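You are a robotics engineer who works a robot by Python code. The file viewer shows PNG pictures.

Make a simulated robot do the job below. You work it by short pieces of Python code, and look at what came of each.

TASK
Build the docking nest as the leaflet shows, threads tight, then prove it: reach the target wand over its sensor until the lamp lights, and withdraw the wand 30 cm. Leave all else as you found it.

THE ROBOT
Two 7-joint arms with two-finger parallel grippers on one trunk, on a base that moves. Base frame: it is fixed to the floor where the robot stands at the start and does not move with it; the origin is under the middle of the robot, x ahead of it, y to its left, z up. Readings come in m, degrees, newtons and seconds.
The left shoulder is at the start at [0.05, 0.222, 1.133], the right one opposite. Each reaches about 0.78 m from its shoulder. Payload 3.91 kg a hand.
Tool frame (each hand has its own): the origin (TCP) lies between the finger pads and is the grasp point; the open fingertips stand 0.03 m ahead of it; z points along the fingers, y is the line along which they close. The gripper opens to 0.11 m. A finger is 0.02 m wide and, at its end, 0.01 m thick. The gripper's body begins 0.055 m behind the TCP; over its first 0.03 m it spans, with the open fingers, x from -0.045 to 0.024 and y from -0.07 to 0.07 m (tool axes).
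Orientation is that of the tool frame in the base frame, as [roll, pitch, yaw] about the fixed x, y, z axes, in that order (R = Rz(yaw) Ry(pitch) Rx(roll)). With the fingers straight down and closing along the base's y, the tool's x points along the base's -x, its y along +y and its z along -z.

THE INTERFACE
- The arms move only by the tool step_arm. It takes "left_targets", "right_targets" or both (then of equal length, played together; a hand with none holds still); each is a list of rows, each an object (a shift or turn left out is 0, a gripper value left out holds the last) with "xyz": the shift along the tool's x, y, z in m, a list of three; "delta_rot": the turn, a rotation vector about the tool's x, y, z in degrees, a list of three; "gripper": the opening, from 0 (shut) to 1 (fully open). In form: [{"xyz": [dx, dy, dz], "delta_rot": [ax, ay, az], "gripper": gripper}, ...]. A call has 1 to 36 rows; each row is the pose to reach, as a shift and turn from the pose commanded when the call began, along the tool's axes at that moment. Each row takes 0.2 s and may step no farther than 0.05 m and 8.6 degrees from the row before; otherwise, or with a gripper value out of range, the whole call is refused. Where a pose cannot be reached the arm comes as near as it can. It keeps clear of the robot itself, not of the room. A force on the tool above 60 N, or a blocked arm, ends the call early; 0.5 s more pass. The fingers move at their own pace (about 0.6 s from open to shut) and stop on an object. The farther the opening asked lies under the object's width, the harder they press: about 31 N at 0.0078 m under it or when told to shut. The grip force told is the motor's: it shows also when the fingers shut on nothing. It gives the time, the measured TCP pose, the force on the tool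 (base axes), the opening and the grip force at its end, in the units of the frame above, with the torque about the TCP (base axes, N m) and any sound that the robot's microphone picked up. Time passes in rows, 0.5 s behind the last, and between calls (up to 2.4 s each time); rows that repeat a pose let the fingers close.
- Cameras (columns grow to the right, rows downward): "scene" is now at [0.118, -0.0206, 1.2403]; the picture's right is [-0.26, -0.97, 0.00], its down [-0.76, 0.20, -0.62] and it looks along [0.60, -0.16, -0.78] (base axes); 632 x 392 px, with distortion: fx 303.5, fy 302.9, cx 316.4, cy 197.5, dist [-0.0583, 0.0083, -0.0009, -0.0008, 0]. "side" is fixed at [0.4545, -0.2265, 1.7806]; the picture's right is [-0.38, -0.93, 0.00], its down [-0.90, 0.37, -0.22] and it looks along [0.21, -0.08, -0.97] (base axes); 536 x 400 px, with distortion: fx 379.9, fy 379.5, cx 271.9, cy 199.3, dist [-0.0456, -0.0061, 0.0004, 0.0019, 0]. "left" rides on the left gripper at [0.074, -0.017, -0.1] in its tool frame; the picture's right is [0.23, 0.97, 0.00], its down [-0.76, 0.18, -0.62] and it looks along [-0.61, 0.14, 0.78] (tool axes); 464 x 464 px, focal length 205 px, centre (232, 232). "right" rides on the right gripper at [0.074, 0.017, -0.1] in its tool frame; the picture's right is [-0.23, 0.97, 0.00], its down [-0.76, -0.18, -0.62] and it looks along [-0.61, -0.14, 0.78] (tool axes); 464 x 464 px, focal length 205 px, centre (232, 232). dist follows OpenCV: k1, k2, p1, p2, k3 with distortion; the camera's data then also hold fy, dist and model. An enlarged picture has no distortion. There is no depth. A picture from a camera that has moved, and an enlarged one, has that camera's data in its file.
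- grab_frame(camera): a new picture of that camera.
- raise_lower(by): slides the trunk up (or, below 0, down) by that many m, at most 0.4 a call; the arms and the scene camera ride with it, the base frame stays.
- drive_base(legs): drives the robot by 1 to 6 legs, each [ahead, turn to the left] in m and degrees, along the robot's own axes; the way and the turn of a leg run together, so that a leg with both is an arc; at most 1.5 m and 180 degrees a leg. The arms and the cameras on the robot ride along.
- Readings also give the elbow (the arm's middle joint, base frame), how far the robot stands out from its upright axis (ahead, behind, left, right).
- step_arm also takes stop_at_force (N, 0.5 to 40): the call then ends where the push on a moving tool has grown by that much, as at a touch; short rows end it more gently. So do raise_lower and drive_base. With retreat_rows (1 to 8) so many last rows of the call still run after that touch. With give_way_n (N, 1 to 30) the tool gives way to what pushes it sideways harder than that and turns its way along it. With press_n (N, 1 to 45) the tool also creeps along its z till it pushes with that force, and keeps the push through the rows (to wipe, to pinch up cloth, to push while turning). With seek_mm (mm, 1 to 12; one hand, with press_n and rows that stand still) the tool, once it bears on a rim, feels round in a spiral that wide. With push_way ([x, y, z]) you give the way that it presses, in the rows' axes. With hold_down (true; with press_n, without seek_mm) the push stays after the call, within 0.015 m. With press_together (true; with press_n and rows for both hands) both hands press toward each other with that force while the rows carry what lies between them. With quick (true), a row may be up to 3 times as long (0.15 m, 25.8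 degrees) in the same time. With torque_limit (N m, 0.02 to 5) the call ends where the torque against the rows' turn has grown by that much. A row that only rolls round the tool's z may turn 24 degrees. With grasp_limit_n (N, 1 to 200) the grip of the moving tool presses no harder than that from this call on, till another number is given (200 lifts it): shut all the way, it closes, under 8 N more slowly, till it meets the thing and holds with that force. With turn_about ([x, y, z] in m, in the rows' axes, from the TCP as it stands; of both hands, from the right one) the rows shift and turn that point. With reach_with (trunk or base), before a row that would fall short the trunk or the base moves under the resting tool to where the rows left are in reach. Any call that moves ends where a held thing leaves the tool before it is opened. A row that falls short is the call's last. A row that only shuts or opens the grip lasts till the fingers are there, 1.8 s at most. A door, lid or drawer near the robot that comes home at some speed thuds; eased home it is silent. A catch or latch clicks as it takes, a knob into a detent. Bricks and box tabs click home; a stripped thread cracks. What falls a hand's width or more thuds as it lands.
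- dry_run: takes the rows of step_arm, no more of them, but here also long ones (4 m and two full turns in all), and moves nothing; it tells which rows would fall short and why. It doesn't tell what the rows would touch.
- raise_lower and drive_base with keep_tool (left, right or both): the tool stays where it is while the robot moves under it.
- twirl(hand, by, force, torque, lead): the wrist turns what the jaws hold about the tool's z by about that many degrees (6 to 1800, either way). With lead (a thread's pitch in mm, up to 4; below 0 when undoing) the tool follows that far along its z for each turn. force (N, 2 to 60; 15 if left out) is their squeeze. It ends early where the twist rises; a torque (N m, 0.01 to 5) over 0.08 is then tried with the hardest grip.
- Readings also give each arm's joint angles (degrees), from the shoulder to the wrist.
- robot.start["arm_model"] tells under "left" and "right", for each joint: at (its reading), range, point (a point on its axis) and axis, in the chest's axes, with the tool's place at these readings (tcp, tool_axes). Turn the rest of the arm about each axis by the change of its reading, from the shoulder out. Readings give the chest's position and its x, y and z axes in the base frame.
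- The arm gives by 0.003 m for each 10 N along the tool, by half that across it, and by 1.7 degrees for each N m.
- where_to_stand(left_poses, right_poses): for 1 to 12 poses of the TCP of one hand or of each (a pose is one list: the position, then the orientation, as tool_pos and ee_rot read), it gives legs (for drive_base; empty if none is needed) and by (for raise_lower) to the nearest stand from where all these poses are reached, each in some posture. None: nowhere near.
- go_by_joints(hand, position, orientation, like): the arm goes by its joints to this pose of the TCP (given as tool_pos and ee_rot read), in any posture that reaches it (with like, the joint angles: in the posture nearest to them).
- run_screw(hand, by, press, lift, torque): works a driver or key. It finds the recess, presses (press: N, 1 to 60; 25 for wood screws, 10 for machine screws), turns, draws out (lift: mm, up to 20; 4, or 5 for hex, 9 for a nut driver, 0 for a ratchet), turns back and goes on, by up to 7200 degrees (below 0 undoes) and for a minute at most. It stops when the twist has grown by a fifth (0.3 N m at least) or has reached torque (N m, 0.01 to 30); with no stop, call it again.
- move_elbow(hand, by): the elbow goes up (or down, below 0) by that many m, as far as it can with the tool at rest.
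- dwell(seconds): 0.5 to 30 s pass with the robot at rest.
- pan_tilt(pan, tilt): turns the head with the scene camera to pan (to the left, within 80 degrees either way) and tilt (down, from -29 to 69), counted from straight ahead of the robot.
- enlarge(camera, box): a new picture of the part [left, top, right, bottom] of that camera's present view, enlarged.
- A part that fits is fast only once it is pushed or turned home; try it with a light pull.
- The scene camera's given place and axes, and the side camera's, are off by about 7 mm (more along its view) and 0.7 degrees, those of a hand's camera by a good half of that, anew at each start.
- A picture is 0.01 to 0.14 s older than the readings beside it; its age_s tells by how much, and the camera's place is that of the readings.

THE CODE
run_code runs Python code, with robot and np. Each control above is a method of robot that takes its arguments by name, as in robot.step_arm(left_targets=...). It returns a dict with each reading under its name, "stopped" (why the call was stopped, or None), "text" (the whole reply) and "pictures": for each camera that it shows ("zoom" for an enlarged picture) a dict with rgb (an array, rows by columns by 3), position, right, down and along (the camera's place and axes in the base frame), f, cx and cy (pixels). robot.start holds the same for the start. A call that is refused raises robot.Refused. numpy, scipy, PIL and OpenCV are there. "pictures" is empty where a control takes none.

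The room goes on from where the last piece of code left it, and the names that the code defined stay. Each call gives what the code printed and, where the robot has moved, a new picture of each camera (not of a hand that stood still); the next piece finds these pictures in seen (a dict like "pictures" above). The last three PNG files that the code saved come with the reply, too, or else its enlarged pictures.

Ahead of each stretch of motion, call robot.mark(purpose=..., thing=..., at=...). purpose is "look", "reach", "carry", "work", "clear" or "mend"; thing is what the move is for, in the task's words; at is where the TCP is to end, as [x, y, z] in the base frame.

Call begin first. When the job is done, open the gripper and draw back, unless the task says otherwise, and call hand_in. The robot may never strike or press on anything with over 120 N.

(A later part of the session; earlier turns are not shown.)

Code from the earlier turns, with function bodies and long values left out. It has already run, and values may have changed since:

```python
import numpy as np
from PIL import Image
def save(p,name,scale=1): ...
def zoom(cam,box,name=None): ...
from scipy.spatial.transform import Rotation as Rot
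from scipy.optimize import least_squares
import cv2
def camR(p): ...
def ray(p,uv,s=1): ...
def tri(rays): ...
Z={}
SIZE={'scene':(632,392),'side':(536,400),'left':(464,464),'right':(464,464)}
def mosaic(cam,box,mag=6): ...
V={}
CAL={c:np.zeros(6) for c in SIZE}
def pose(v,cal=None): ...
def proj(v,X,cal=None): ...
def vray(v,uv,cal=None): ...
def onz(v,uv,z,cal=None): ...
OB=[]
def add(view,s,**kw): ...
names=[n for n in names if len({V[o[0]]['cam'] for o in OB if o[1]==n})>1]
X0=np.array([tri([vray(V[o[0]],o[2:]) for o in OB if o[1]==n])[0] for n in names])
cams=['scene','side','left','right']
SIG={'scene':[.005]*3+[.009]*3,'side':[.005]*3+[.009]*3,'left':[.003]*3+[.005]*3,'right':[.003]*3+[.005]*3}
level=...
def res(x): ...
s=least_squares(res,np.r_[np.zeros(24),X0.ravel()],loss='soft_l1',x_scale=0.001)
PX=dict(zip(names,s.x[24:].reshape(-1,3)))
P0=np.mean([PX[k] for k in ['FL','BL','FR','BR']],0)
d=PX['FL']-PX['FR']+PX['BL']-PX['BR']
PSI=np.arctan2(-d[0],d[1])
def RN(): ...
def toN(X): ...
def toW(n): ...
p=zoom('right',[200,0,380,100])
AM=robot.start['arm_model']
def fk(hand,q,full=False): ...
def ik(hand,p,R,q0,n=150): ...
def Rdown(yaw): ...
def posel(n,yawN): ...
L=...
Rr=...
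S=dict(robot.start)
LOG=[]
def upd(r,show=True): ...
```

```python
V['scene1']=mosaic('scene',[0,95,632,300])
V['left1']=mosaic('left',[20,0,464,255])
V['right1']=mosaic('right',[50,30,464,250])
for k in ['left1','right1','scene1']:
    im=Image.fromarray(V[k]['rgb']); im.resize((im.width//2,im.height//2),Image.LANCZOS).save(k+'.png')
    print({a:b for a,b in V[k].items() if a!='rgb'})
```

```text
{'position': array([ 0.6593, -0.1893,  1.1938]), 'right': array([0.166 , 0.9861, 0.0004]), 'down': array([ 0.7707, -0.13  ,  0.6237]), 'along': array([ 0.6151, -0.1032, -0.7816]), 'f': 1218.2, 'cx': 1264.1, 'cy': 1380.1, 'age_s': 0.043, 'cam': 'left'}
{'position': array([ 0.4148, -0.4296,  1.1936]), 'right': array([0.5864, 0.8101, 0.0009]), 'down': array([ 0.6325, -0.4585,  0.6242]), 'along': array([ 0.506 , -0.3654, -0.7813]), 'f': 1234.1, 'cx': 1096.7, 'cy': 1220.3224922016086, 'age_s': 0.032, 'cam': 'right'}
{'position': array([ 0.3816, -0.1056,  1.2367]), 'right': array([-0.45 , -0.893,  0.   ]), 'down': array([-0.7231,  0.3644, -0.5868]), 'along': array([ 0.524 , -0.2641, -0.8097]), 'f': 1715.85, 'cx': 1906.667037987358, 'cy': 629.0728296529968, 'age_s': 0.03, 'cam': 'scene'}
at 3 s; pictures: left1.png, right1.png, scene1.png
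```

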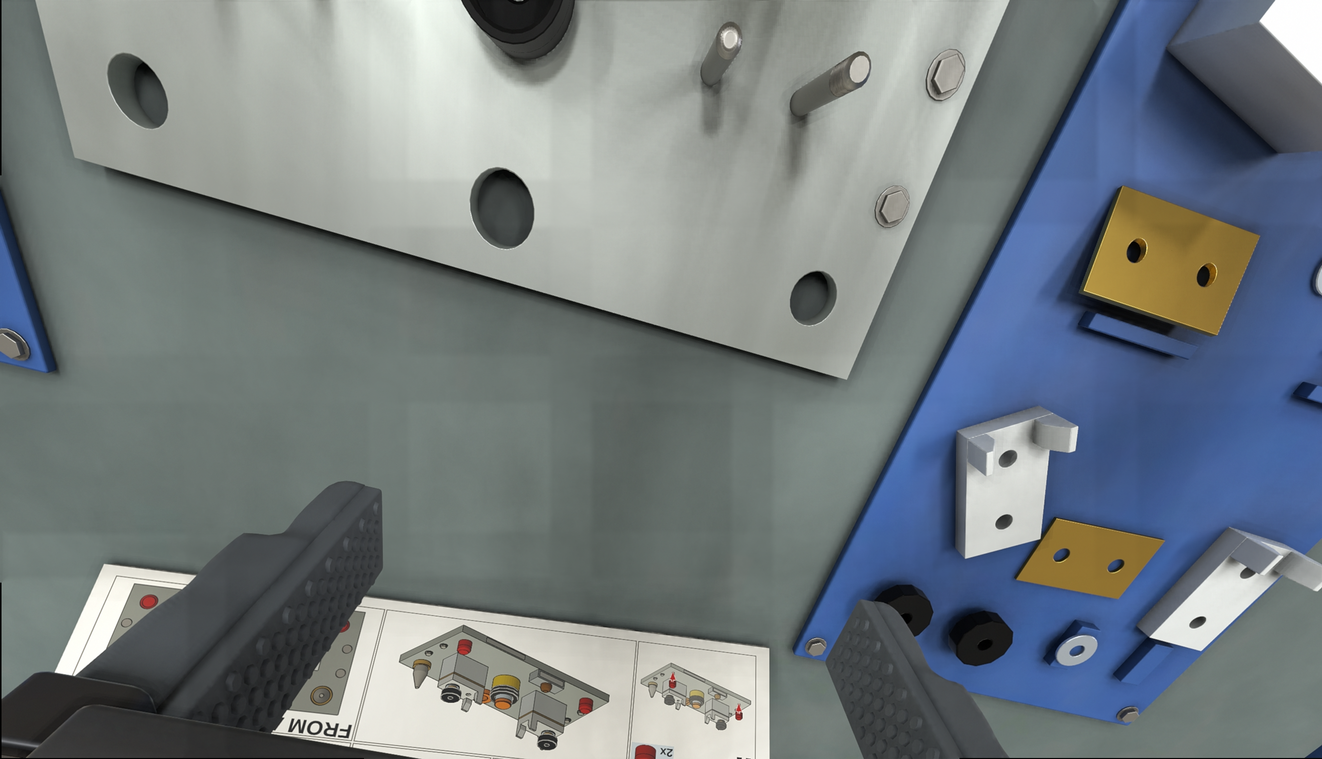

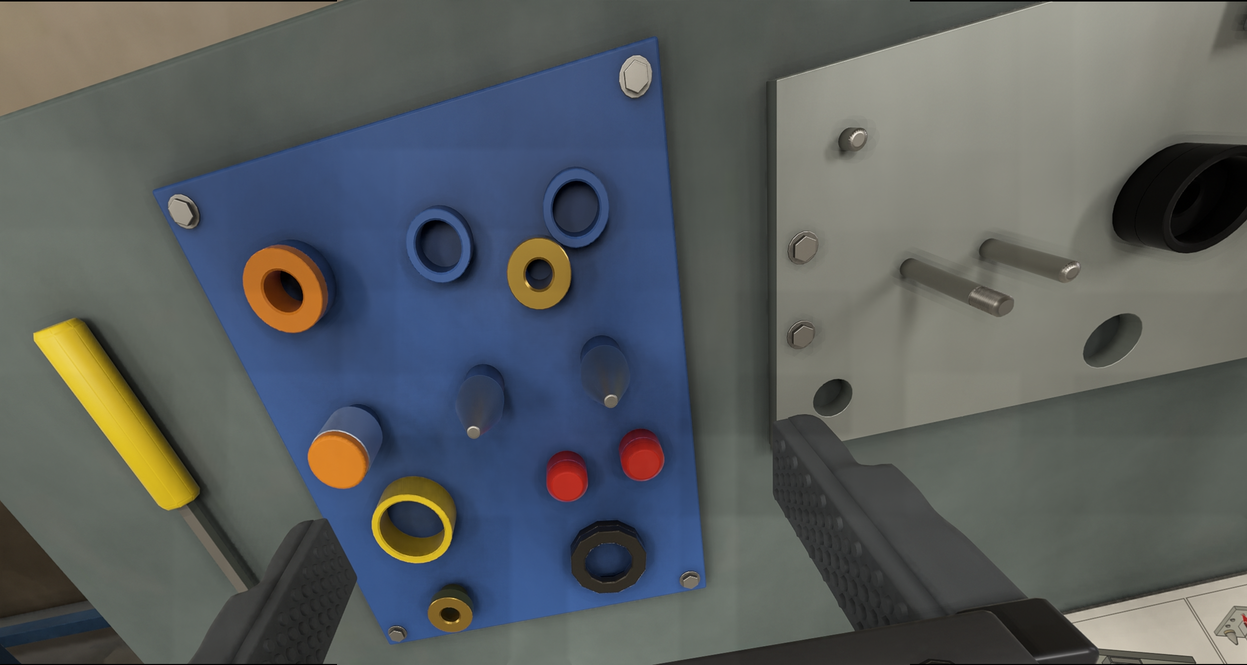

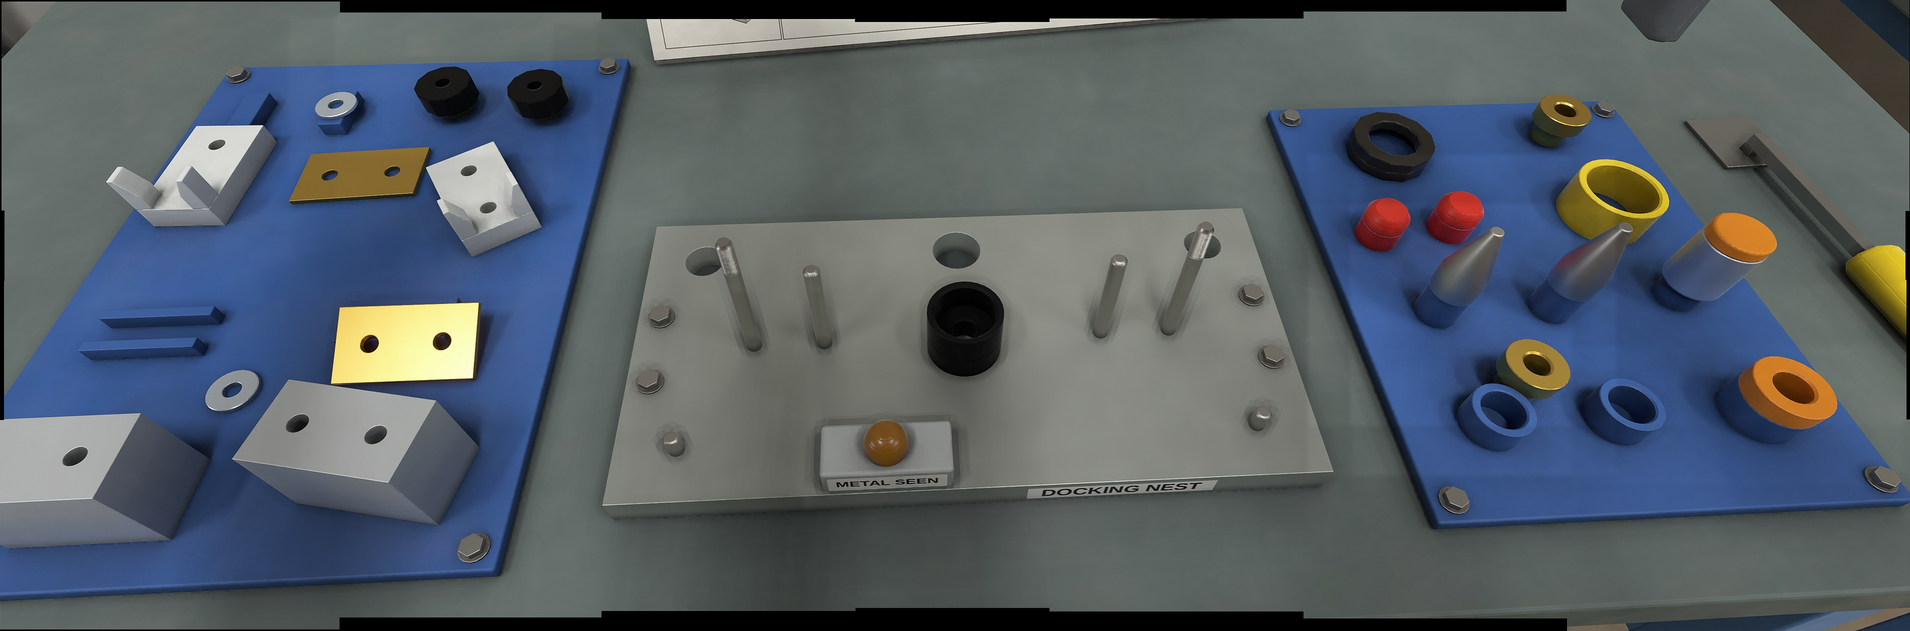

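```python
add('left1',.5,BR=(75,157),BL=(847,378),hR=(137,90),hM=(502,208),hL=(813,297),dowL=(730,38),studL=(859,69),pbLF=(949,73),pbLB=(894,205),sAh2=(1137,250),sAh1=(1207,274),r2h2=(1008,458),r2h1=(1004,521),sBh2=(1061,554),sBh1=(1116,565),r1h1=(1198,622),w2=(1077,650),k1=(984,644),tLBR=(816,647),tLBL=(1130,716),tRBL=(8,344))
add('right1',.5,FR=(777,80),hR=(832,397),hM=(1112,340),dowR=(1072,271),studR=(1004,306),pegR=(857,139),pbRF=(804,246),pbRB=(801,335),tRFL=(636,76),tRFR=(181,210),tRBL=(690,580),tRBR=(397,634),ob=(283,289),cup1=(576,208),cup2=(438,245),bb1=(539,274),bb2=(450,614),sens=(338,461),yel=(413,529),pin1=(611,401),pin2=(473,432),cap1=(642,459),cap2=(567,481),nut=(608,561))
add('scene1',.5,FL=(604,505),FR=(1333,471),BL=(657,227),BR=(1241,209),hM=(956,250),studL=(723,243),studR=(1206,227),dowL=(811,270),dowR=(1119,260),pbLB=(659,313),pbLF=(648,378),pbRB=(1253,291),pbRF=(1274,353),pegL=(672,438),pegR=(1263,413),sock=(966,310),tLFR=(471,545),tLBR=(608,63),tLBL=(235,72),tRFL=(1456,497),tRFR=(1886,476),tRBL=(1292,115),tRBR=(1606,106),b2h1=(297,423),b2h2=(375,434),b1h2=(75,456),w1=(232,390),w2=(336,104),k1=(442,82),k2=(534,85),r1h1=(217,144),r2h1=(468,170),r2h2=(488,207),sAh1=(369,343),sAh2=(442,341),sBh1=(330,175),sBh2=(392,171),ob=(1792,387),cup1=(1503,409),cup2=(1631,404),bb1=(1538,363),bb2=(1566,109),sens=(1744,234),yel=(1622,189),pin1=(1497,232),pin2=(1626,228),cap1=(1387,210),cap2=(1461,204),nut=(1392,138))
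OBS={}   # (view,name)->(u,v,sigma_px)
for vw,n,u,v in OB: OBS[(vw,n)]=(u,v,max(1.5,V[vw]['f']/900))
from scipy.sparse import lil_matrix
PSIG={'scene':[.0006]*3+[.0015]*3,'left':[.0003]*3+[.0008]*3,'right':[.0003]*3+[.0008]*3}
GROUP={'cP1':'scene0','cP2':'scene0','cR':'scene0','cL1':'scene0','cL2':'scene0','lL':'left0'}
def BA(verbose=True):
    global P0,PSI,PX
    nm=sorted({n for _,n in OBS}); nm=[n for n in nm if len({GROUP.get(v,v) if V[v]['cam']!='side' else 'side' for v,m in OBS if m==n})>1]
    idx={n:i for i,n in enumerate(nm)}
    views=sorted({v for v,n in OBS if n in idx}); pv=sorted({GROUP.get(v,v) for v in views if V[v]['cam']!='side'}); pi={v:i for i,v in enumerate(pv)}
    X0=np.array([PX[n] if n in PX else tri([vray(V[v],OBS[(v,m)][:2]) for v,m in OBS if m==n])[0] for n in nm])
    per={v:([idx[n] for (w,n) in OBS if w==v and n in idx],np.array([OBS[(w,n)] for (w,n) in OBS if w==v and n in idx])) for v in views}
    o1=24; o2=24+6*len(pv)
    lv=[[idx[n] for n in g if n in idx] for g in level]
    def res(x,sep=False):
        cal={c:x[6*i:6*i+6] for i,c in enumerate(cams)}; X=x[o2:].reshape(-1,3); r=[]
        for v in views:
            g=GROUP.get(v,v)
            if g in pi: cal[id(V[v])]=x[o1+6*pi[g]:o1+6*pi[g]+6]
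            I,U=per[v]; r.append(((proj(V[v],X[I],cal)-U[:,:2])/U[:,2:3]).ravel())
        if sep: return r
        r=[np.sign(a)*np.sqrt(2*(np.sqrt(1+a*a)-1)) for a in r]
        for c in cams: r.append(cal[c]/SIG[c])
        for g in pv: r.append(x[o1+6*pi[g]:o1+6*pi[g]+6]/PSIG[V[g]['cam']])
        for g in lv:
            if len(g)>1: z=X[g,2]; r.append((z-z.mean())/0.0001)
        return np.concatenate(r)
    x0=np.r_[np.concatenate([CAL[c] for c in cams]),np.concatenate([V[g].get('dpose',np.zeros(6)) for g in pv]),X0.ravel()]
    s=least_squares(res,x0,x_scale=0.001,method='lm',max_nfev=20*len(x0))
    cov=np.linalg.inv(s.jac.T@s.jac); sd=np.sqrt(np.diag(cov))
    for i,c in enumerate(cams):
        CAL[c]=s.x[6*i:6*i+6]
        if verbose: print(c,(CAL[c][:3]*1000).round(2),np.degrees(CAL[c][3:]).round(3),'sd',(sd[6*i:6*i+3]*1000).round(2),np.degrees(sd[6*i+3:6*i+6]).round(2))
    for v in views:
        g=GROUP.get(v,v)
        if g in pi: V[v]['dpose']=s.x[o1+6*pi[g]:o1+6*pi[g]+6]
    PX.update(zip(nm,s.x[o2:].reshape(-1,3)))
    P0=np.mean([PX[k] for k in ['FL','BL','FR','BR']],0); d=PX['FL']-PX['FR']+PX['BL']-PX['BR']+PX['hL']-PX['hR']; PSI=np.arctan2(-d[0],d[1])
    if verbose:
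        for v,r in zip(views,res(s.x,True)):
            r=r.reshape(-1,2); e=np.linalg.norm(r,axis=1); d=V[v].get('dpose',np.zeros(6))
            print(v,len(e),'rms',e.std().round(2),np.sqrt((e**2).mean()).round(2),[(nm[per[v][0][i]],round(float(e[i]),1)) for i in np.argsort(-e)[:3] if e[i]>2.5],(d[:3]*1000).round(2),np.degrees(d[3:]).round(2))
        print('P0',P0,'+-',(sd[o2+3*idx['hM']:][:3]*1000).round(2),np.degrees(PSI))
    return nm
nm=BA()
for n in nm: print(n,toN(PX[n]).round(1),end='; ')
```

```text
scene [-1.71  4.25  3.31] [ 0.122  0.325 -0.903] sd [1.86 1.78 1.77] [0.09 0.11 0.12]
side [ 4.55 -0.79 -4.15] [-0.511 -0.299  0.777] sd [2.65 3.06 2.3 ] [0.19 0.15 0.13]
left [-1.78  0.09  6.34] [-0.493  0.053 -0.578] sd [1.93 1.88 1.92] [0.12 0.1  0.11]
right [-2.19  2.55 -4.6 ] [-0.181  0.193  0.068] sd [1.43 1.59 1.66] [0.12 0.11 0.11]
cL1 10 rms 0.14 0.31 [] [ 0.07 -0.1  -0.03] [-0.01 -0.03 -0.  ]
cL2 8 rms 0.33 0.62 [] [ 0.07 -0.1  -0.03] [-0.01 -0.03 -0.  ]
cP1 10 rms 0.36 0.78 [] [ 0.07 -0.1  -0.03] [-0.01 -0.03 -0.  ]
cP2 10 rms 0.33 0.58 [] [ 0.07 -0.1  -0.03] [-0.01 -0.03 -0.  ]
cR 14 rms 0.37 0.81 [] [ 0.07 -0.1  -0.03] [-0.01 -0.03 -0.  ]
lL 9 rms 0.19 0.58 [] [ 0.13 -0.16  0.07] [-0.02 -0.02  0.01]
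left0 7 rms 1.58 2.45 [('FL', 5.4)] [ 0.13 -0.16  0.07] [-0.02 -0.02  0.01]
left1 21 rms 0.22 0.45 [] [-0.02  0.18 -0.11] [ 0.02 -0.   -0.  ]
right0 13 rms 0.6 1.37 [] [-0.04  0.22 -0.05] [0.03 0.01 0.03]
right1 24 rms 0.5 0.85 [] [-0.07 -0.23  0.1 ] [-0.03 -0.   -0.03]
sL 3 rms 0.17 0.65 [] [0. 0. 0.] [0. 0. 0.]
sL1 9 rms 0.14 0.32 [] [0. 0. 0.] [0. 0. 0.]
sL2 7 rms 0.1 0.35 [] [0. 0. 0.] [0. 0. 0.]
sP 18 rms 0.17 0.42 [] [0. 0. 0.] [0. 0. 0.]
sR 16 rms 0.24 0.5 [] [0. 0. 0.] [0. 0. 0.]
scene1 49 rms 0.75 1.04 [('cap1', 4.1), ('cap2', 3.1)] [-0.06  0.14 -0.04] [-0.    0.04  0.02]
P0 [ 0.6032 -0.2242  0.8638] +- [1.98 1.79 2.1 ] -22.86015753480924
BL [ 84.6 169.3   0. ]; BR [  84.5 -169.1   -0. ]; FL [-84.8 169.    0. ]; FR [ -84.3 -169.2    0. ]; b1h1 [-68.1 413.5  37.6]; b1h2 [-67.9 377.6  37.6]; b2h1 [-56.3 292.1  37.6]; b2h2 [-63.8 257.2  37.6]; bb1 [ -39.7 -280.8   15.7]; bb2 [ 144.2 -386.2   15.2]; cap1 [  65.8 -245.7   10.9]; cap2 [  68.9 -289.8   11.1]; cup1 [ -60.  -258.7    7.5]; cup2 [ -60.2 -323.7    6.6]; dowL [ 0.1 71.8 59.6]; dowR [ -0.4 -71.3  59.6]; hL [ 57.9 139.6   0. ]; hM [59.7 -0.   0. ]; hR [  57.5 -139.7    0. ]; k1 [200.1 314.9  13.6]; k2 [195.1 257.4  13.6]; nut [ 134.2 -276.4    3.8]; ob [ -60.5 -398.6   16.3]; pbLB [ 20.  157.6   3.8]; pbLF [-19.7 157.9   3.8]; pbRB [  19.6 -157.8    3.8]; pbRF [ -20.5 -157.6    3.8]; pegL [-58.  139.   12.1]; pegR [ -57.8 -139.4   10.6]; pin1 [  10.  -258.8   58.6]; pin2 [  10.  -324.2   57.7]; r1h1 [157.4 438.    6.2]; r2h1 [128.9 283.4   5.7]; r2h2 [ 98.4 264.4   5.9]; sAh1 [  8.8 301.6   3.3]; sAh2 [  8.8 265.9   2.8]; sBh1 [140.  372.4  -5.1]; sBh2 [142.  336.7  -5.4]; sens [  14.6 -398.8   43.8]; sock [-4.8 -0.4 28.9]; studL [  0.4 107.8  80.1]; studR [  -0.2 -107.4   80.1]; tLBL [238.8 467.5  -3.9]; tLBR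 [237.9 224.4  -3.9]; tLFL [-97.9 467.5  -3.9]; tLFR [-98.3 225.5  -3.9]; tRBL [ 167.4 -224.9   -3.9]; tRBR [ 167.3 -436.9   -3.9]; tRFL [ -98.6 -224.9   -3.9]; tRFR [ -99.1 -436.7   -3.9]; w1 [-10.3 366.1  -5.6]; w2 [195.  383.9   3.1]; yel [  76.6 -387.4   14. ];
at 3 s; pictures: none, as the robot has not moved
```

```python
def crop(v,box,name=None,scale=2,marks=None):
    l,t,r,b=[int(x) for x in box]; im=Image.fromarray(v['rgb']).crop((l,t,r,b)).resize((int((r-l)*scale),int((b-t)*scale)),Image.BICUBIC)
    a=np.array(im)
    if marks is not None:
        for m in np.asarray(marks).reshape(-1,2):
            cv2.circle(a,(int(round(((m[0]-l)*scale-0.5)*16)),int(round(((m[1]-t)*scale-0.5)*16))),12,(255,0,255),-1,cv2.LINE_AA,4)
    if name: Image.fromarray(a).save(name)
    return a
def gam(a,g=0.6): return (255*(a/255.)**g).astype(np.uint8)
Image.fromarray(gam(np.hstack([crop(V['right0'],[800,340,1100,640]),crop(V['right0'],[1760,140,2060,440])]))).save('a.png')
Image.fromarray(gam(np.hstack([crop(V['left1'],[520,920,820,1220]),crop(V['left1'],[1600,1170,1900,1470])]))).save('b.png')
print(V['right0']['f'],V['right0']['cx'],V['right0']['cy'])
```

```text
1218.2 1380.1 550.3
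at 3 s; pictures: a.png, b.png
```

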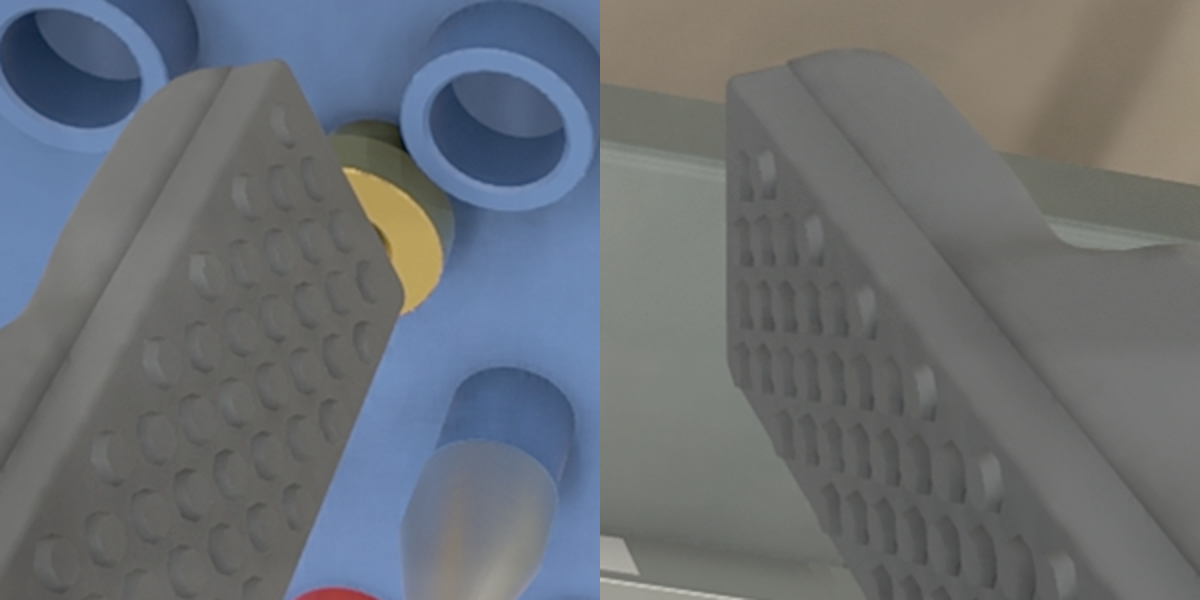

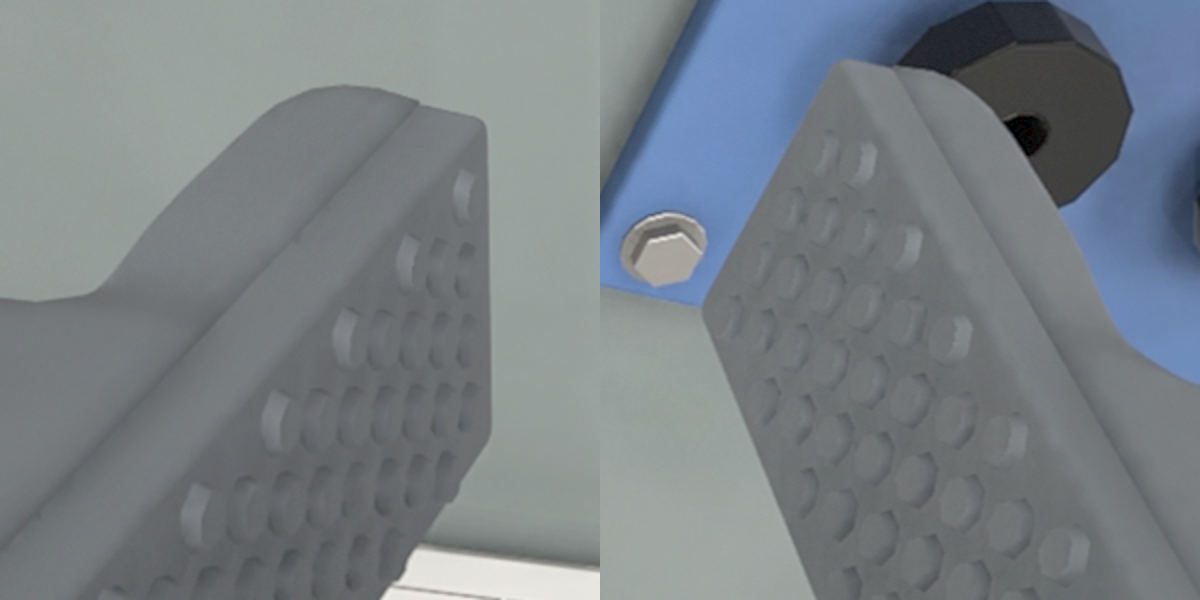

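```python
def Rtool(S,h): return Rot.from_euler('xyz',S[h+'_ee_rot'],degrees=True).as_matrix()
MOUNT={}
for h in ['left','right']:
    Ms=[];ps=[]
    for st,v in [(robot.start,V[h+'0']),(S,V[h+'1'])]:
        R=Rtool(st,h); Ms.append(R.T@camR(v)); ps.append(R.T@(v['position']-np.array(st[h+'_tool_pos'])))
    print(h,ps); print(Ms[0]);print(Ms[1])
```

```text
left [array([ 0.0735, -0.0168, -0.1009]), array([ 0.0749, -0.0171, -0.102 ])]
[[ 0.227  -0.761  -0.6077]
 [ 0.9739  0.1778  0.1412]
 [ 0.0006 -0.6239  0.7815]]
[[ 0.2274 -0.7612 -0.6073]
 [ 0.9738  0.1775  0.1422]
 [-0.0004 -0.6237  0.7816]]
right [array([ 0.0752,  0.0175, -0.1011]), array([ 0.0748,  0.0185, -0.1002])]
[[-0.2298 -0.7602 -0.6077]
 [ 0.9732 -0.1788 -0.1444]
 [ 0.0011 -0.6246  0.781 ]]
[[-0.2283 -0.7594 -0.6092]
 [ 0.9736 -0.1789 -0.1418]
 [-0.0013 -0.6255  0.7802]]
at 3 s; pictures: none, as the robot has not moved
```

```python
def mkmount(sg):
    al=np.array([-0.608,-sg*0.1424,0.7811]); al/=np.linalg.norm(al); ri=np.array([-sg*0.1424,0.608,0]); ri/=np.linalg.norm(ri)
    return np.array([0.0744,sg*0.0174,-0.1005]),np.array([ri,np.cross(al,ri),al]).T
MOUNT={'left':mkmount(-1),'right':mkmount(1)}
print(MOUNT['right'][1])
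FO={'right':('right0',[(941,369),(1003,488),(1823.5,178.5),(1824,324)]),'left':('left1',[(762.5,980),(766,1139),(1721.5,1199),(1651,1327.5)])}
def tpose(h,cal=None):
    c=(CAL if cal is None else cal)[h]; p,M=MOUNT[h]
    return p+M@c[:3],M@Rot.from_rotvec(c[3:]).as_matrix()
def tproj(v,X,cal=None):
    P,R=tpose(v['cam'],cal); Y=(np.asarray(X,float)-P)@R
    return np.stack([v['f']*Y[...,0]/Y[...,2]+v['cx'],v['f']*Y[...,1]/Y[...,2]+v['cy']],-1)
def tray(v,uv):
    P,R=tpose(v['cam']); uv=np.asarray(uv,float)
    d=np.stack([(uv[...,0]-v['cx'])/v['f'],(uv[...,1]-v['cy'])/v['f'],np.ones(uv.shape[:-1])],-1)@R.T
    return P,d/np.linalg.norm(d,axis=-1,keepdims=True)
for h,(vw,uv) in FO.items():
    P,d=tray(V[vw],uv); y=np.array([-1,-1,1,1])*0.0553
    print(h,((P+d*((y-P[1])/d[:,1])[:,None])*1000).round(1))
    print(h,((P+d*((0.03-P[2])/d[:,2])[:,None])*1000).round(1))
```

```text
[[-0.228  -0.7605 -0.608 ]
 [ 0.9737 -0.1781 -0.1424]
 [ 0.     -0.6244  0.7811]]
right [[ 12.3 -55.3  27.5]
 [ -6.5 -55.3  27.4]
 [  7.4  55.3  37.6]
 [-12.9  55.3  37.7]]
right [[ 11.1 -56.6  30. ]
 [ -8.1 -56.7  30. ]
 [ 11.   53.2  30. ]
 [ -8.1  53.2  30. ]]
left [[ 15.7 -55.3  19.3]
 [ -1.9 -55.3  19.5]
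 [  7.   55.3  37.3]
 [-13.6  55.3  37.2]]
left [[ 10.6 -58.8  30. ]
 [ -8.5 -58.7  30. ]
 [ 10.5  51.2  30. ]
 [ -9.   51.3  30. ]]
at 3 s; pictures: none, as the robot has not moved
```

```python
def BA(verbose=True):
    global P0,PSI,PX,FING
    nm=sorted({n for _,n in OBS}); nm=[n for n in nm if len({GROUP.get(v,v) if V[v]['cam']!='side' else 'side' for v,m in OBS if m==n})>1]
    idx={n:i for i,n in enumerate(nm)}
    views=sorted({v for v,n in OBS if n in idx}); pv=sorted({GROUP.get(v,v) for v in views if V[v]['cam']!='side'}); pi={v:i for i,v in enumerate(pv)}
    X0=np.array([PX[n] if n in PX else tri([vray(V[v],OBS[(v,m)][:2]) for v,m in OBS if m==n])[0] for n in nm])
    per={v:([idx[n] for (w,n) in OBS if w==v and n in idx],np.array([OBS[(w,n)] for (w,n) in OBS if w==v and n in idx])) for v in views}
    o1=24+8; o2=o1+6*len(pv)
    lv=[[idx[n] for n in g if n in idx] for g in level]
    def res(x,sep=False):
        cal={c:x[6*i:6*i+6] for i,c in enumerate(cams)}; X=x[o2:].reshape(-1,3); r=[]
        for v in views:
            g=GROUP.get(v,v)
            if g in pi: cal[id(V[v])]=x[o1+6*pi[g]:o1+6*pi[g]+6]
            I,U=per[v]; r.append(((proj(V[v],X[I],cal)-U[:,:2])/U[:,2:3]).ravel())
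        if sep: return r
        r=[np.sign(a)*np.sqrt(2*(np.sqrt(1+a*a)-1)) for a in r]
        for c in cams: r.append(cal[c]/SIG[c])
        w,g_=0.0097+x[24],0.0551+x[25]
        C=np.array([[w,-g_,.03],[-w,-g_,.03],[w,g_,.03],[-w,g_,.03]])
        for j,h in enumerate(['left','right']):
            r.append((tproj(V[FO[h][0]],C+x[26+3*j:29+3*j],cal)-FO[h][1]).ravel()/1.5)
        r.append(x[24:32]/0.0003)
        for g in pv: r.append(x[o1+6*pi[g]:o1+6*pi[g]+6]/PSIG[V[g]['cam']])
        for g in lv:
            if len(g)>1: z=X[g,2]; r.append((z-z.mean())/0.0001)
        return np.concatenate(r)
    x0=np.r_[np.concatenate([CAL[c] for c in cams]),np.zeros(8),np.concatenate([V[g].get('dpose',np.zeros(6)) for g in pv]),X0.ravel()]
    s=least_squares(res,x0,x_scale=0.001,method='lm',max_nfev=20*len(x0))
    cov=np.linalg.inv(s.jac.T@s.jac); sd=np.sqrt(np.diag(cov)); FING=s.x[24:32]
    for i,c in enumerate(cams):
        CAL[c]=s.x[6*i:6*i+6]
        if verbose: print(c,(CAL[c][:3]*1000).round(2),np.degrees(CAL[c][3:]).round(3),'sd',(sd[6*i:6*i+3]*1000).round(2),np.degrees(sd[6*i+3:6*i+6]).round(2))
    for v in views:
        g=GROUP.get(v,v)
        if g in pi: V[v]['dpose']=s.x[o1+6*pi[g]:o1+6*pi[g]+6]
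    PX.update(zip(nm,s.x[o2:].reshape(-1,3)))
    P0=np.mean([PX[k] for k in ['FL','BL','FR','BR']],0); d=PX['FL']-PX['FR']+PX['BL']-PX['BR']+PX['hL']-PX['hR']; PSI=np.arctan2(-d[0],d[1])
    if verbose:
        for v,r in zip(views,res(s.x,True)):
            r=r.reshape(-1,2); e=np.linalg.norm(r,axis=1); d=V[v].get('dpose',np.zeros(6))
            if v not in GROUP: print(v,len(e),'rms',np.sqrt((e**2).mean()).round(2),[(nm[per[v][0][i]],round(float(e[i]),1)) for i in np.argsort(-e)[:3] if e[i]>2.5],(d[:3]*1000).round(2),np.degrees(d[3:]).round(2))
        print('P0',P0,'+-',(sd[o2+3*idx['hM']:][:3]*1000).round(2),np.degrees(PSI),'fing',(FING*1000).round(2))
    return nm
OBS.pop(('left0','FL'))
nm=BA()
# ---- motion helpers; a pose is [a,b,z (mm, bench frame), yaw, tilt_a, tilt_b (deg), gap (mm)]
D0=np.diag([-1.,1,-1])
def poseW(w):
    return toW(w[:3]),RN()@Rot.from_rotvec(np.radians([w[4],w[5],0])).as_matrix()@Rot.from_euler('z',w[3],degrees=True).as_matrix()@D0
YAW={'left':0.,'right':0.}; GAP={'left':110.,'right':110.}
def vec(h,P,R):
    M=RN().T@R@D0; zz=M[:,2]; ax=np.cross([0,0,1],zz); n=np.linalg.norm(ax); tv=ax/max(n,1e-12)*np.arcsin(min(1,n))
    M2=Rot.from_rotvec(-tv).as_matrix()@M; y=np.degrees(np.arctan2(M2[1,0],M2[0,0])); y+=360*np.round((YAW[h]-y)/360)
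    return np.r_[toN(P),y,np.degrees(tv[:2]),GAP[h]]
def cur(h): return vec(h,np.array(S[h+'_tool_pos']),Rtool(S,h))
def W(a,b,z,yaw,gap,ta=0,tb=0): return np.array([a,b,z,yaw,ta,tb,gap],float)
def plan(w0,wps,blend=30,v=40,vr=7.5,n=None):
    P=[np.array(w0,float)]+[np.array(w,float) for w in wps]; D=[P[0]]
    def L(p,q): return max(np.linalg.norm((q-p)[:3]),np.linalg.norm((q-p)[3:6])*v/vr,1e-6)
    bl=blend if hasattr(blend,'__len__') else [blend]*len(P)
    for i in range(1,len(P)-1):
        l0,l1=L(P[i-1],P[i]),L(P[i],P[i+1]); f0=min(bl[i-1]/l0,0.5 if i>1 else 0.9); f1=min(bl[i-1]/l1,0.5 if i<len(P)-2 else 0.9)
        A=P[i]+(P[i-1]-P[i])*f0; B=P[i]+(P[i+1]-P[i])*f1
        for t in np.linspace(0,1,12): D.append((1-t)**2*A+2*t*(1-t)*P[i]+t*t*B)
    D.append(P[-1]); D=np.array(D); s=np.r_[0,np.cumsum([L(D[i],D[i+1]) for i in range(len(D)-1)])]
    N=n or max(2,int(np.ceil(s[-1]/v+2.2)))
    k=np.arange(N)+0.5; sp=np.minimum(1,np.minimum(k/1.8,(N-k)/2.6)); ss=np.cumsum(sp)/sp.sum()*s[-1]
    return np.array([np.interp(ss,s,D[:,j]) for j in range(7)]).T
def rows(w0,T,grip=True):
    p0,R0=poseW(w0); out=[]; prev=np.zeros(3)
    for w in T:
        p,R=poseW(w); rv=Rot.from_matrix(R0.T@R).as_rotvec(); n=np.linalg.norm(rv)
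        if n>1e-6:
            alt=rv*(1-2*np.pi/n)
            if np.linalg.norm(alt-prev)<np.linalg.norm(rv-prev): rv=alt
        prev=rv; r={'xyz':[float(x) for x in R0.T@(p-p0)],'delta_rot':[float(x) for x in np.degrees(rv)]}
        if grip: r['gripper']=float(np.clip(w[6]/110,0,1))
        out.append(r)
    return out
def execute(paths,dry=False,show=False,**kw):
    a={h+'_targets':rows(w0,T) for h,(w0,T) in paths.items()}
    if dry: print(robot.dry_run(**a)['text']); return
    r=robot.step_arm(**a,**kw); upd(r,show)
    for h,(w0,T) in paths.items(): YAW[h]=T[-1][3]; GAP[h]=T[-1][6]
    if not show:
        for h in paths: rep(h,r)
    return r
def rep(h,r=None):
    print(h,'t',S['clock'],cur(h)[:6].round(2),'F',np.round(np.array(S[h+'_force'])@RN(),1),'M',S[h+'_moment'],'gap',S[h+'_finger_gap'],S[h+'_gripper_force'],'q',S[h+'_joint angles'])
    if r is not None:
        known=set(robot.start); ex={k:v for k,v in r.items() if k not in known}
        if r.get('stopped') or ex: print('   >>',r.get('stopped'),ex)
        for l in r['text'].split('\n'):
            if l.split(':')[0] not in r: print('   ::',l)
def mark(p,thing,w): robot.mark(purpose=p,thing=thing,at=[round(float(x),4) for x in toW(w[:3])])
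ye=toN(PX['yel']); print(ye,cur('left'),cur('right'))
TR=plan(cur('right'),[W(ye[0],ye[1],120,-180,66)]); TL=plan(cur('left'),[W(-68,395,170,90,60)],n=len(TR)); print(len(TR))
execute({'left':(cur('left'),TL),'right':(cur('right'),TR)},dry=True)
```

```text
scene [-4.46  4.16  2.52] [ 0.114  0.286 -0.964] sd [0.8  0.88 0.89] [0.09 0.09 0.08]
side [ 2.14 -1.93 -6.45] [-0.517 -0.331  0.702] sd [2.24 2.86 1.15] [0.18 0.13 0.07]
left [1.56 1.43 6.96] [-0.524  0.071 -0.661] sd [0.36 0.43 0.76] [0.11 0.08 0.06]
right [-0.3   3.52 -4.66] [-0.137  0.257  0.022] sd [0.4  0.46 0.76] [0.1  0.08 0.06]
left0 6 rms 1.63 [('sock', 2.8)] [ 0.1  -0.19  0.04] [-0.03 -0.02  0.  ]
left1 21 rms 0.42 [] [ 0.01  0.13 -0.08] [ 0.02 -0.01 -0.  ]
right0 13 rms 1.37 [] [-0.05  0.21 -0.04] [0.03 0.01 0.03]
right1 24 rms 0.84 [] [-0.06 -0.15  0.07] [-0.03 -0.   -0.02]
sL 3 rms 0.63 [] [0. 0. 0.] [0. 0. 0.]
sL1 9 rms 0.32 [] [0. 0. 0.] [0. 0. 0.]
sL2 7 rms 0.37 [] [0. 0. 0.] [0. 0. 0.]
sP 18 rms 0.41 [] [0. 0. 0.] [0. 0. 0.]
sR 16 rms 0.5 [] [0. 0. 0.] [0. 0. 0.]
scene1 49 rms 1.02 [('cap1', 4.1), ('cap2', 3.1)] [ 0.13  0.18 -0.08] [-0.    0.04  0.02]
P0 [ 0.6053 -0.2217  0.8631] +- [0.66 0.48 0.9 ] -22.814643882276002 fing [-0.05  0.06 -0.01 -0.1  -0.01  0.05  0.05  0.03]
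[  76.9378 -388.6652   14.0735] [112.0468  68.1151 228.6994   0.1146  -0.      -0.     110.    ] [ -20.3344 -283.8524  230.1994    0.1146   -0.0002    0.1     110.    ]
27
every row is in reach
at 3 s; pictures: scene, side
```

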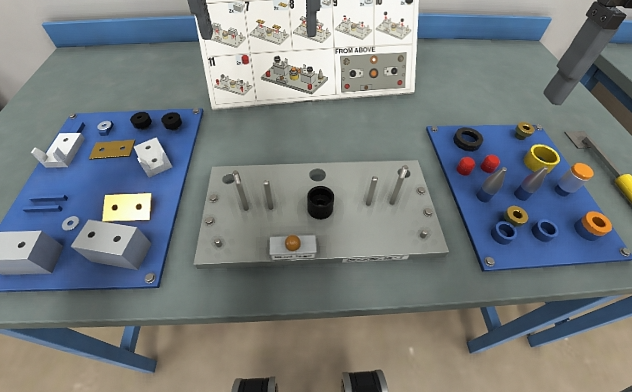

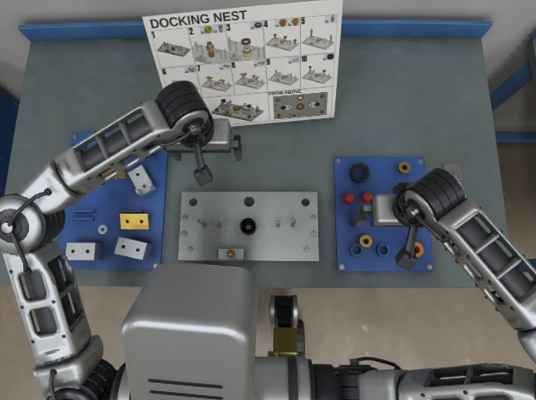

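```python
mark('reach','yellow sleeve',TR[-1])
r=execute({'left':(cur('left'),TL),'right':(cur('right'),TR)})
```

```text
left t 9.5 [-68.67 394.04 171.    90.21  -0.2   -0.2 ] F [0.  0.  0.2] M [-0.01, -0.02, 0.03] gap 0.06 0.1 q [122.4, 90.1, -102.1, 125.3, -77.9, 106.4, -52.8]
   >> None {"left joints allow a turn about the tool's z of": [120.0, -220.0], "right joints allow a turn about the tool's z of": [170.0, -190.0]}
right t 9.5 [  77.75 -388.07  119.7  -180.19    0.2    -0.1 ] F [-0.4  0.   0.7] M [-0.01, -0.02, 0.03] gap 0.0664 0.0 q [-34.3, 133.9, 9.6, 90.1, -49.8, 62.7, 7.7]
   >> None {"left joints allow a turn about the tool's z of": [120.0, -220.0], "right joints allow a turn about the tool's z of": [170.0, -190.0]}
at 10 s; pictures: scene, right, left, side
```

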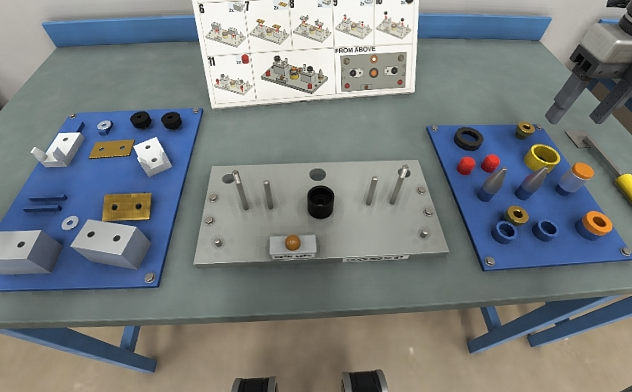

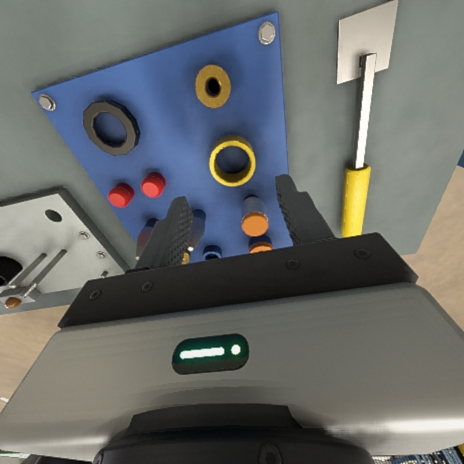

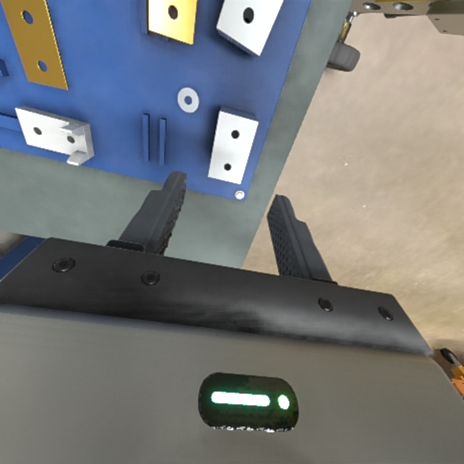

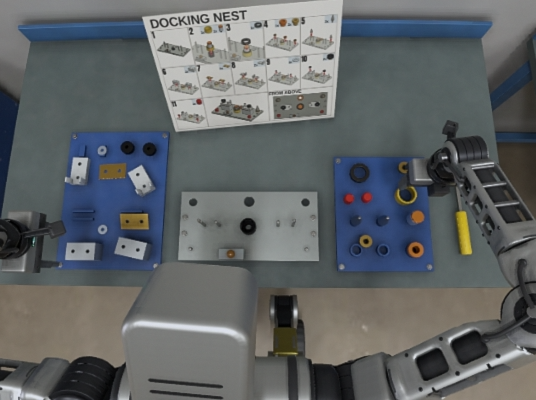

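```python
V['right2']=mosaic('right',[0,0,410,300],4)
V['left2']=mosaic('left',[0,0,300,215],4)
from scipy.ndimage import map_coordinates, gaussian_filter1d
def edgepts(v,U,Nn,w,pol=None,projf=None):
    im=v['rgb']; t=np.arange(-w-3,w+3.01,0.5); Tn=np.stack([-Nn[:,1],Nn[:,0]],1)
    prof=0
    for o in (-1,0,1):
        Q=U[:,None,:]+t[None,:,None]*Nn[:,None,:]+o*Tn[:,None,:]-0.5
        prof=prof+np.stack([map_coordinates(im[...,c],[Q[...,1],Q[...,0]],order=1,output=np.float32,mode='constant',cval=np.nan) for c in range(3)],-1)/3
    g=gaussian_filter1d(np.sqrt(prof+10)*16,1.6,axis=1,order=1)*2
    G=np.linalg.norm(g,axis=2) if pol is None else np.maximum(g@np.array(pol,float)/np.linalg.norm(pol),0)
    G=np.nan_to_num(G); out=[]
    for i in range(len(U)):
        gi=G[i]; ks=[k for k in range(6,len(t)-6) if gi[k]>gi[k-1] and gi[k]>=gi[k+1] and gi[k]>max(1.5,0.3*gi[6:-6].max())]
        for k in ks:
            dd=0.5*(gi[k-1]-gi[k+1])/(gi[k-1]-2*gi[k]+gi[k+1]); out.append((i,t[k]+0.5*dd,gi[k]))
    return np.array(out).reshape(-1,3)
def fitc(v,c,r,wmm=1.5,rtol=None,arc=None,pol=None,tool=False,n=90,fixr=False):
    """horizontal circle; c in bench mm (or tool mm); returns centre, r, inlier share, rms, edge pixels"""
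    c=np.array(c,float); th=np.linspace(0,2*np.pi,n,endpoint=False) if arc is None else np.radians(np.concatenate([np.arange(a,b,360/n) for a,b in arc]))
    pf=(lambda X:tproj(v,X/1000)) if tool else (lambda X:proj(v,toW(X)))
    def back(uv):
        if tool: P,d=tray(v,uv); return (P+d*((c[2]/1000-P[2])/d[:,2:3]))*1000
        return toN(onz(v,uv,P0[2]+c[2]/1000))
    E=np.stack([np.cos(th),np.sin(th),0*th],1); U=pf(c+r*E); T=pf(c+r*np.stack([np.cos(th+.01),np.sin(th+.01),0*th],1))-U
    Nn=np.stack([T[:,1],-T[:,0]],1); Nn/=np.linalg.norm(Nn,axis=1,keepdims=True); dr=pf(c+(r+1)*E)-U; sc=(dr*Nn).sum(1); Nn*=np.sign(sc)[:,None]; sc=np.abs(sc)
    e=edgepts(v,U,Nn,wmm*sc.max(),pol)
    if len(e)<8: return None
    I=e[:,0].astype(int); px=U[I]+e[:,1:2]*Nn[I]; Q=back(px)[:,:2]; s=sc[I]; rng=np.random.default_rng(0); best=(-1,None)
    rtol=rtol if rtol is not None else wmm*0.6; tol=0.9
    for it in range(500):
        q=Q[rng.choice(len(Q),3,replace=False)]; A=np.c_[2*q,np.ones(3)]
        if abs(np.linalg.det(A))<r*r*0.5: continue
        x=np.linalg.solve(A,(q*q).sum(1)); rr=np.sqrt(max(x[2]+x[:2]@x[:2],0))
        if abs(rr-r)>rtol or np.linalg.norm(x[:2]-c[:2])>wmm*1.1: continue
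        d=(np.linalg.norm(Q-x[:2],axis=1)-rr)*s; scv=(np.exp(-(d/tol)**2)*np.minimum(e[:,2],25)**0.5).sum()
        if scv>best[0]: best=(scv,np.r_[x[:2],rr])
    if best[1] is None: return None
    x=best[1]
    for it in range(3):
        m=np.abs((np.linalg.norm(Q-x[:2],axis=1)-x[2])*s)<1.3
        if m.sum()<6: return None
        x=least_squares(lambda x:np.r_[(np.linalg.norm(Q[m]-x[:2],axis=1)-x[2])*s[m],(x[2]-r)*(100 if fixr else 0)],x).x
    d=(np.linalg.norm(Q[m]-x[:2],axis=1)-x[2])*s[m]
    return dict(c=np.r_[x[:2],c[2]],r=x[2],inl=len(set(I[m]))/len(th),rms=d.std(),px=px[m],uv=pf(np.r_[x[:2],c[2]]))
for k in ['right2','left2']:
    v=V[k]; im=v['rgb'].copy()
    for n,X in PX.items():
        u=proj(v,X); P,R=pose(v)
        if (X-P)@R[:,2]>0 and np.abs(u).max()<5000: cv2.circle(im,(int(u[0]),int(u[1])),3,(255,0,255),-1); cv2.putText(im,n,(int(u[0])+5,int(u[1])),0,0.5,(255,0,255),1)
    Image.fromarray(im).save(k+'.png'); print(im.shape)
```

```text
(1200, 1640, 3)
(860, 1200, 3)
at 10 s; pictures: right2.png, left2.png
```

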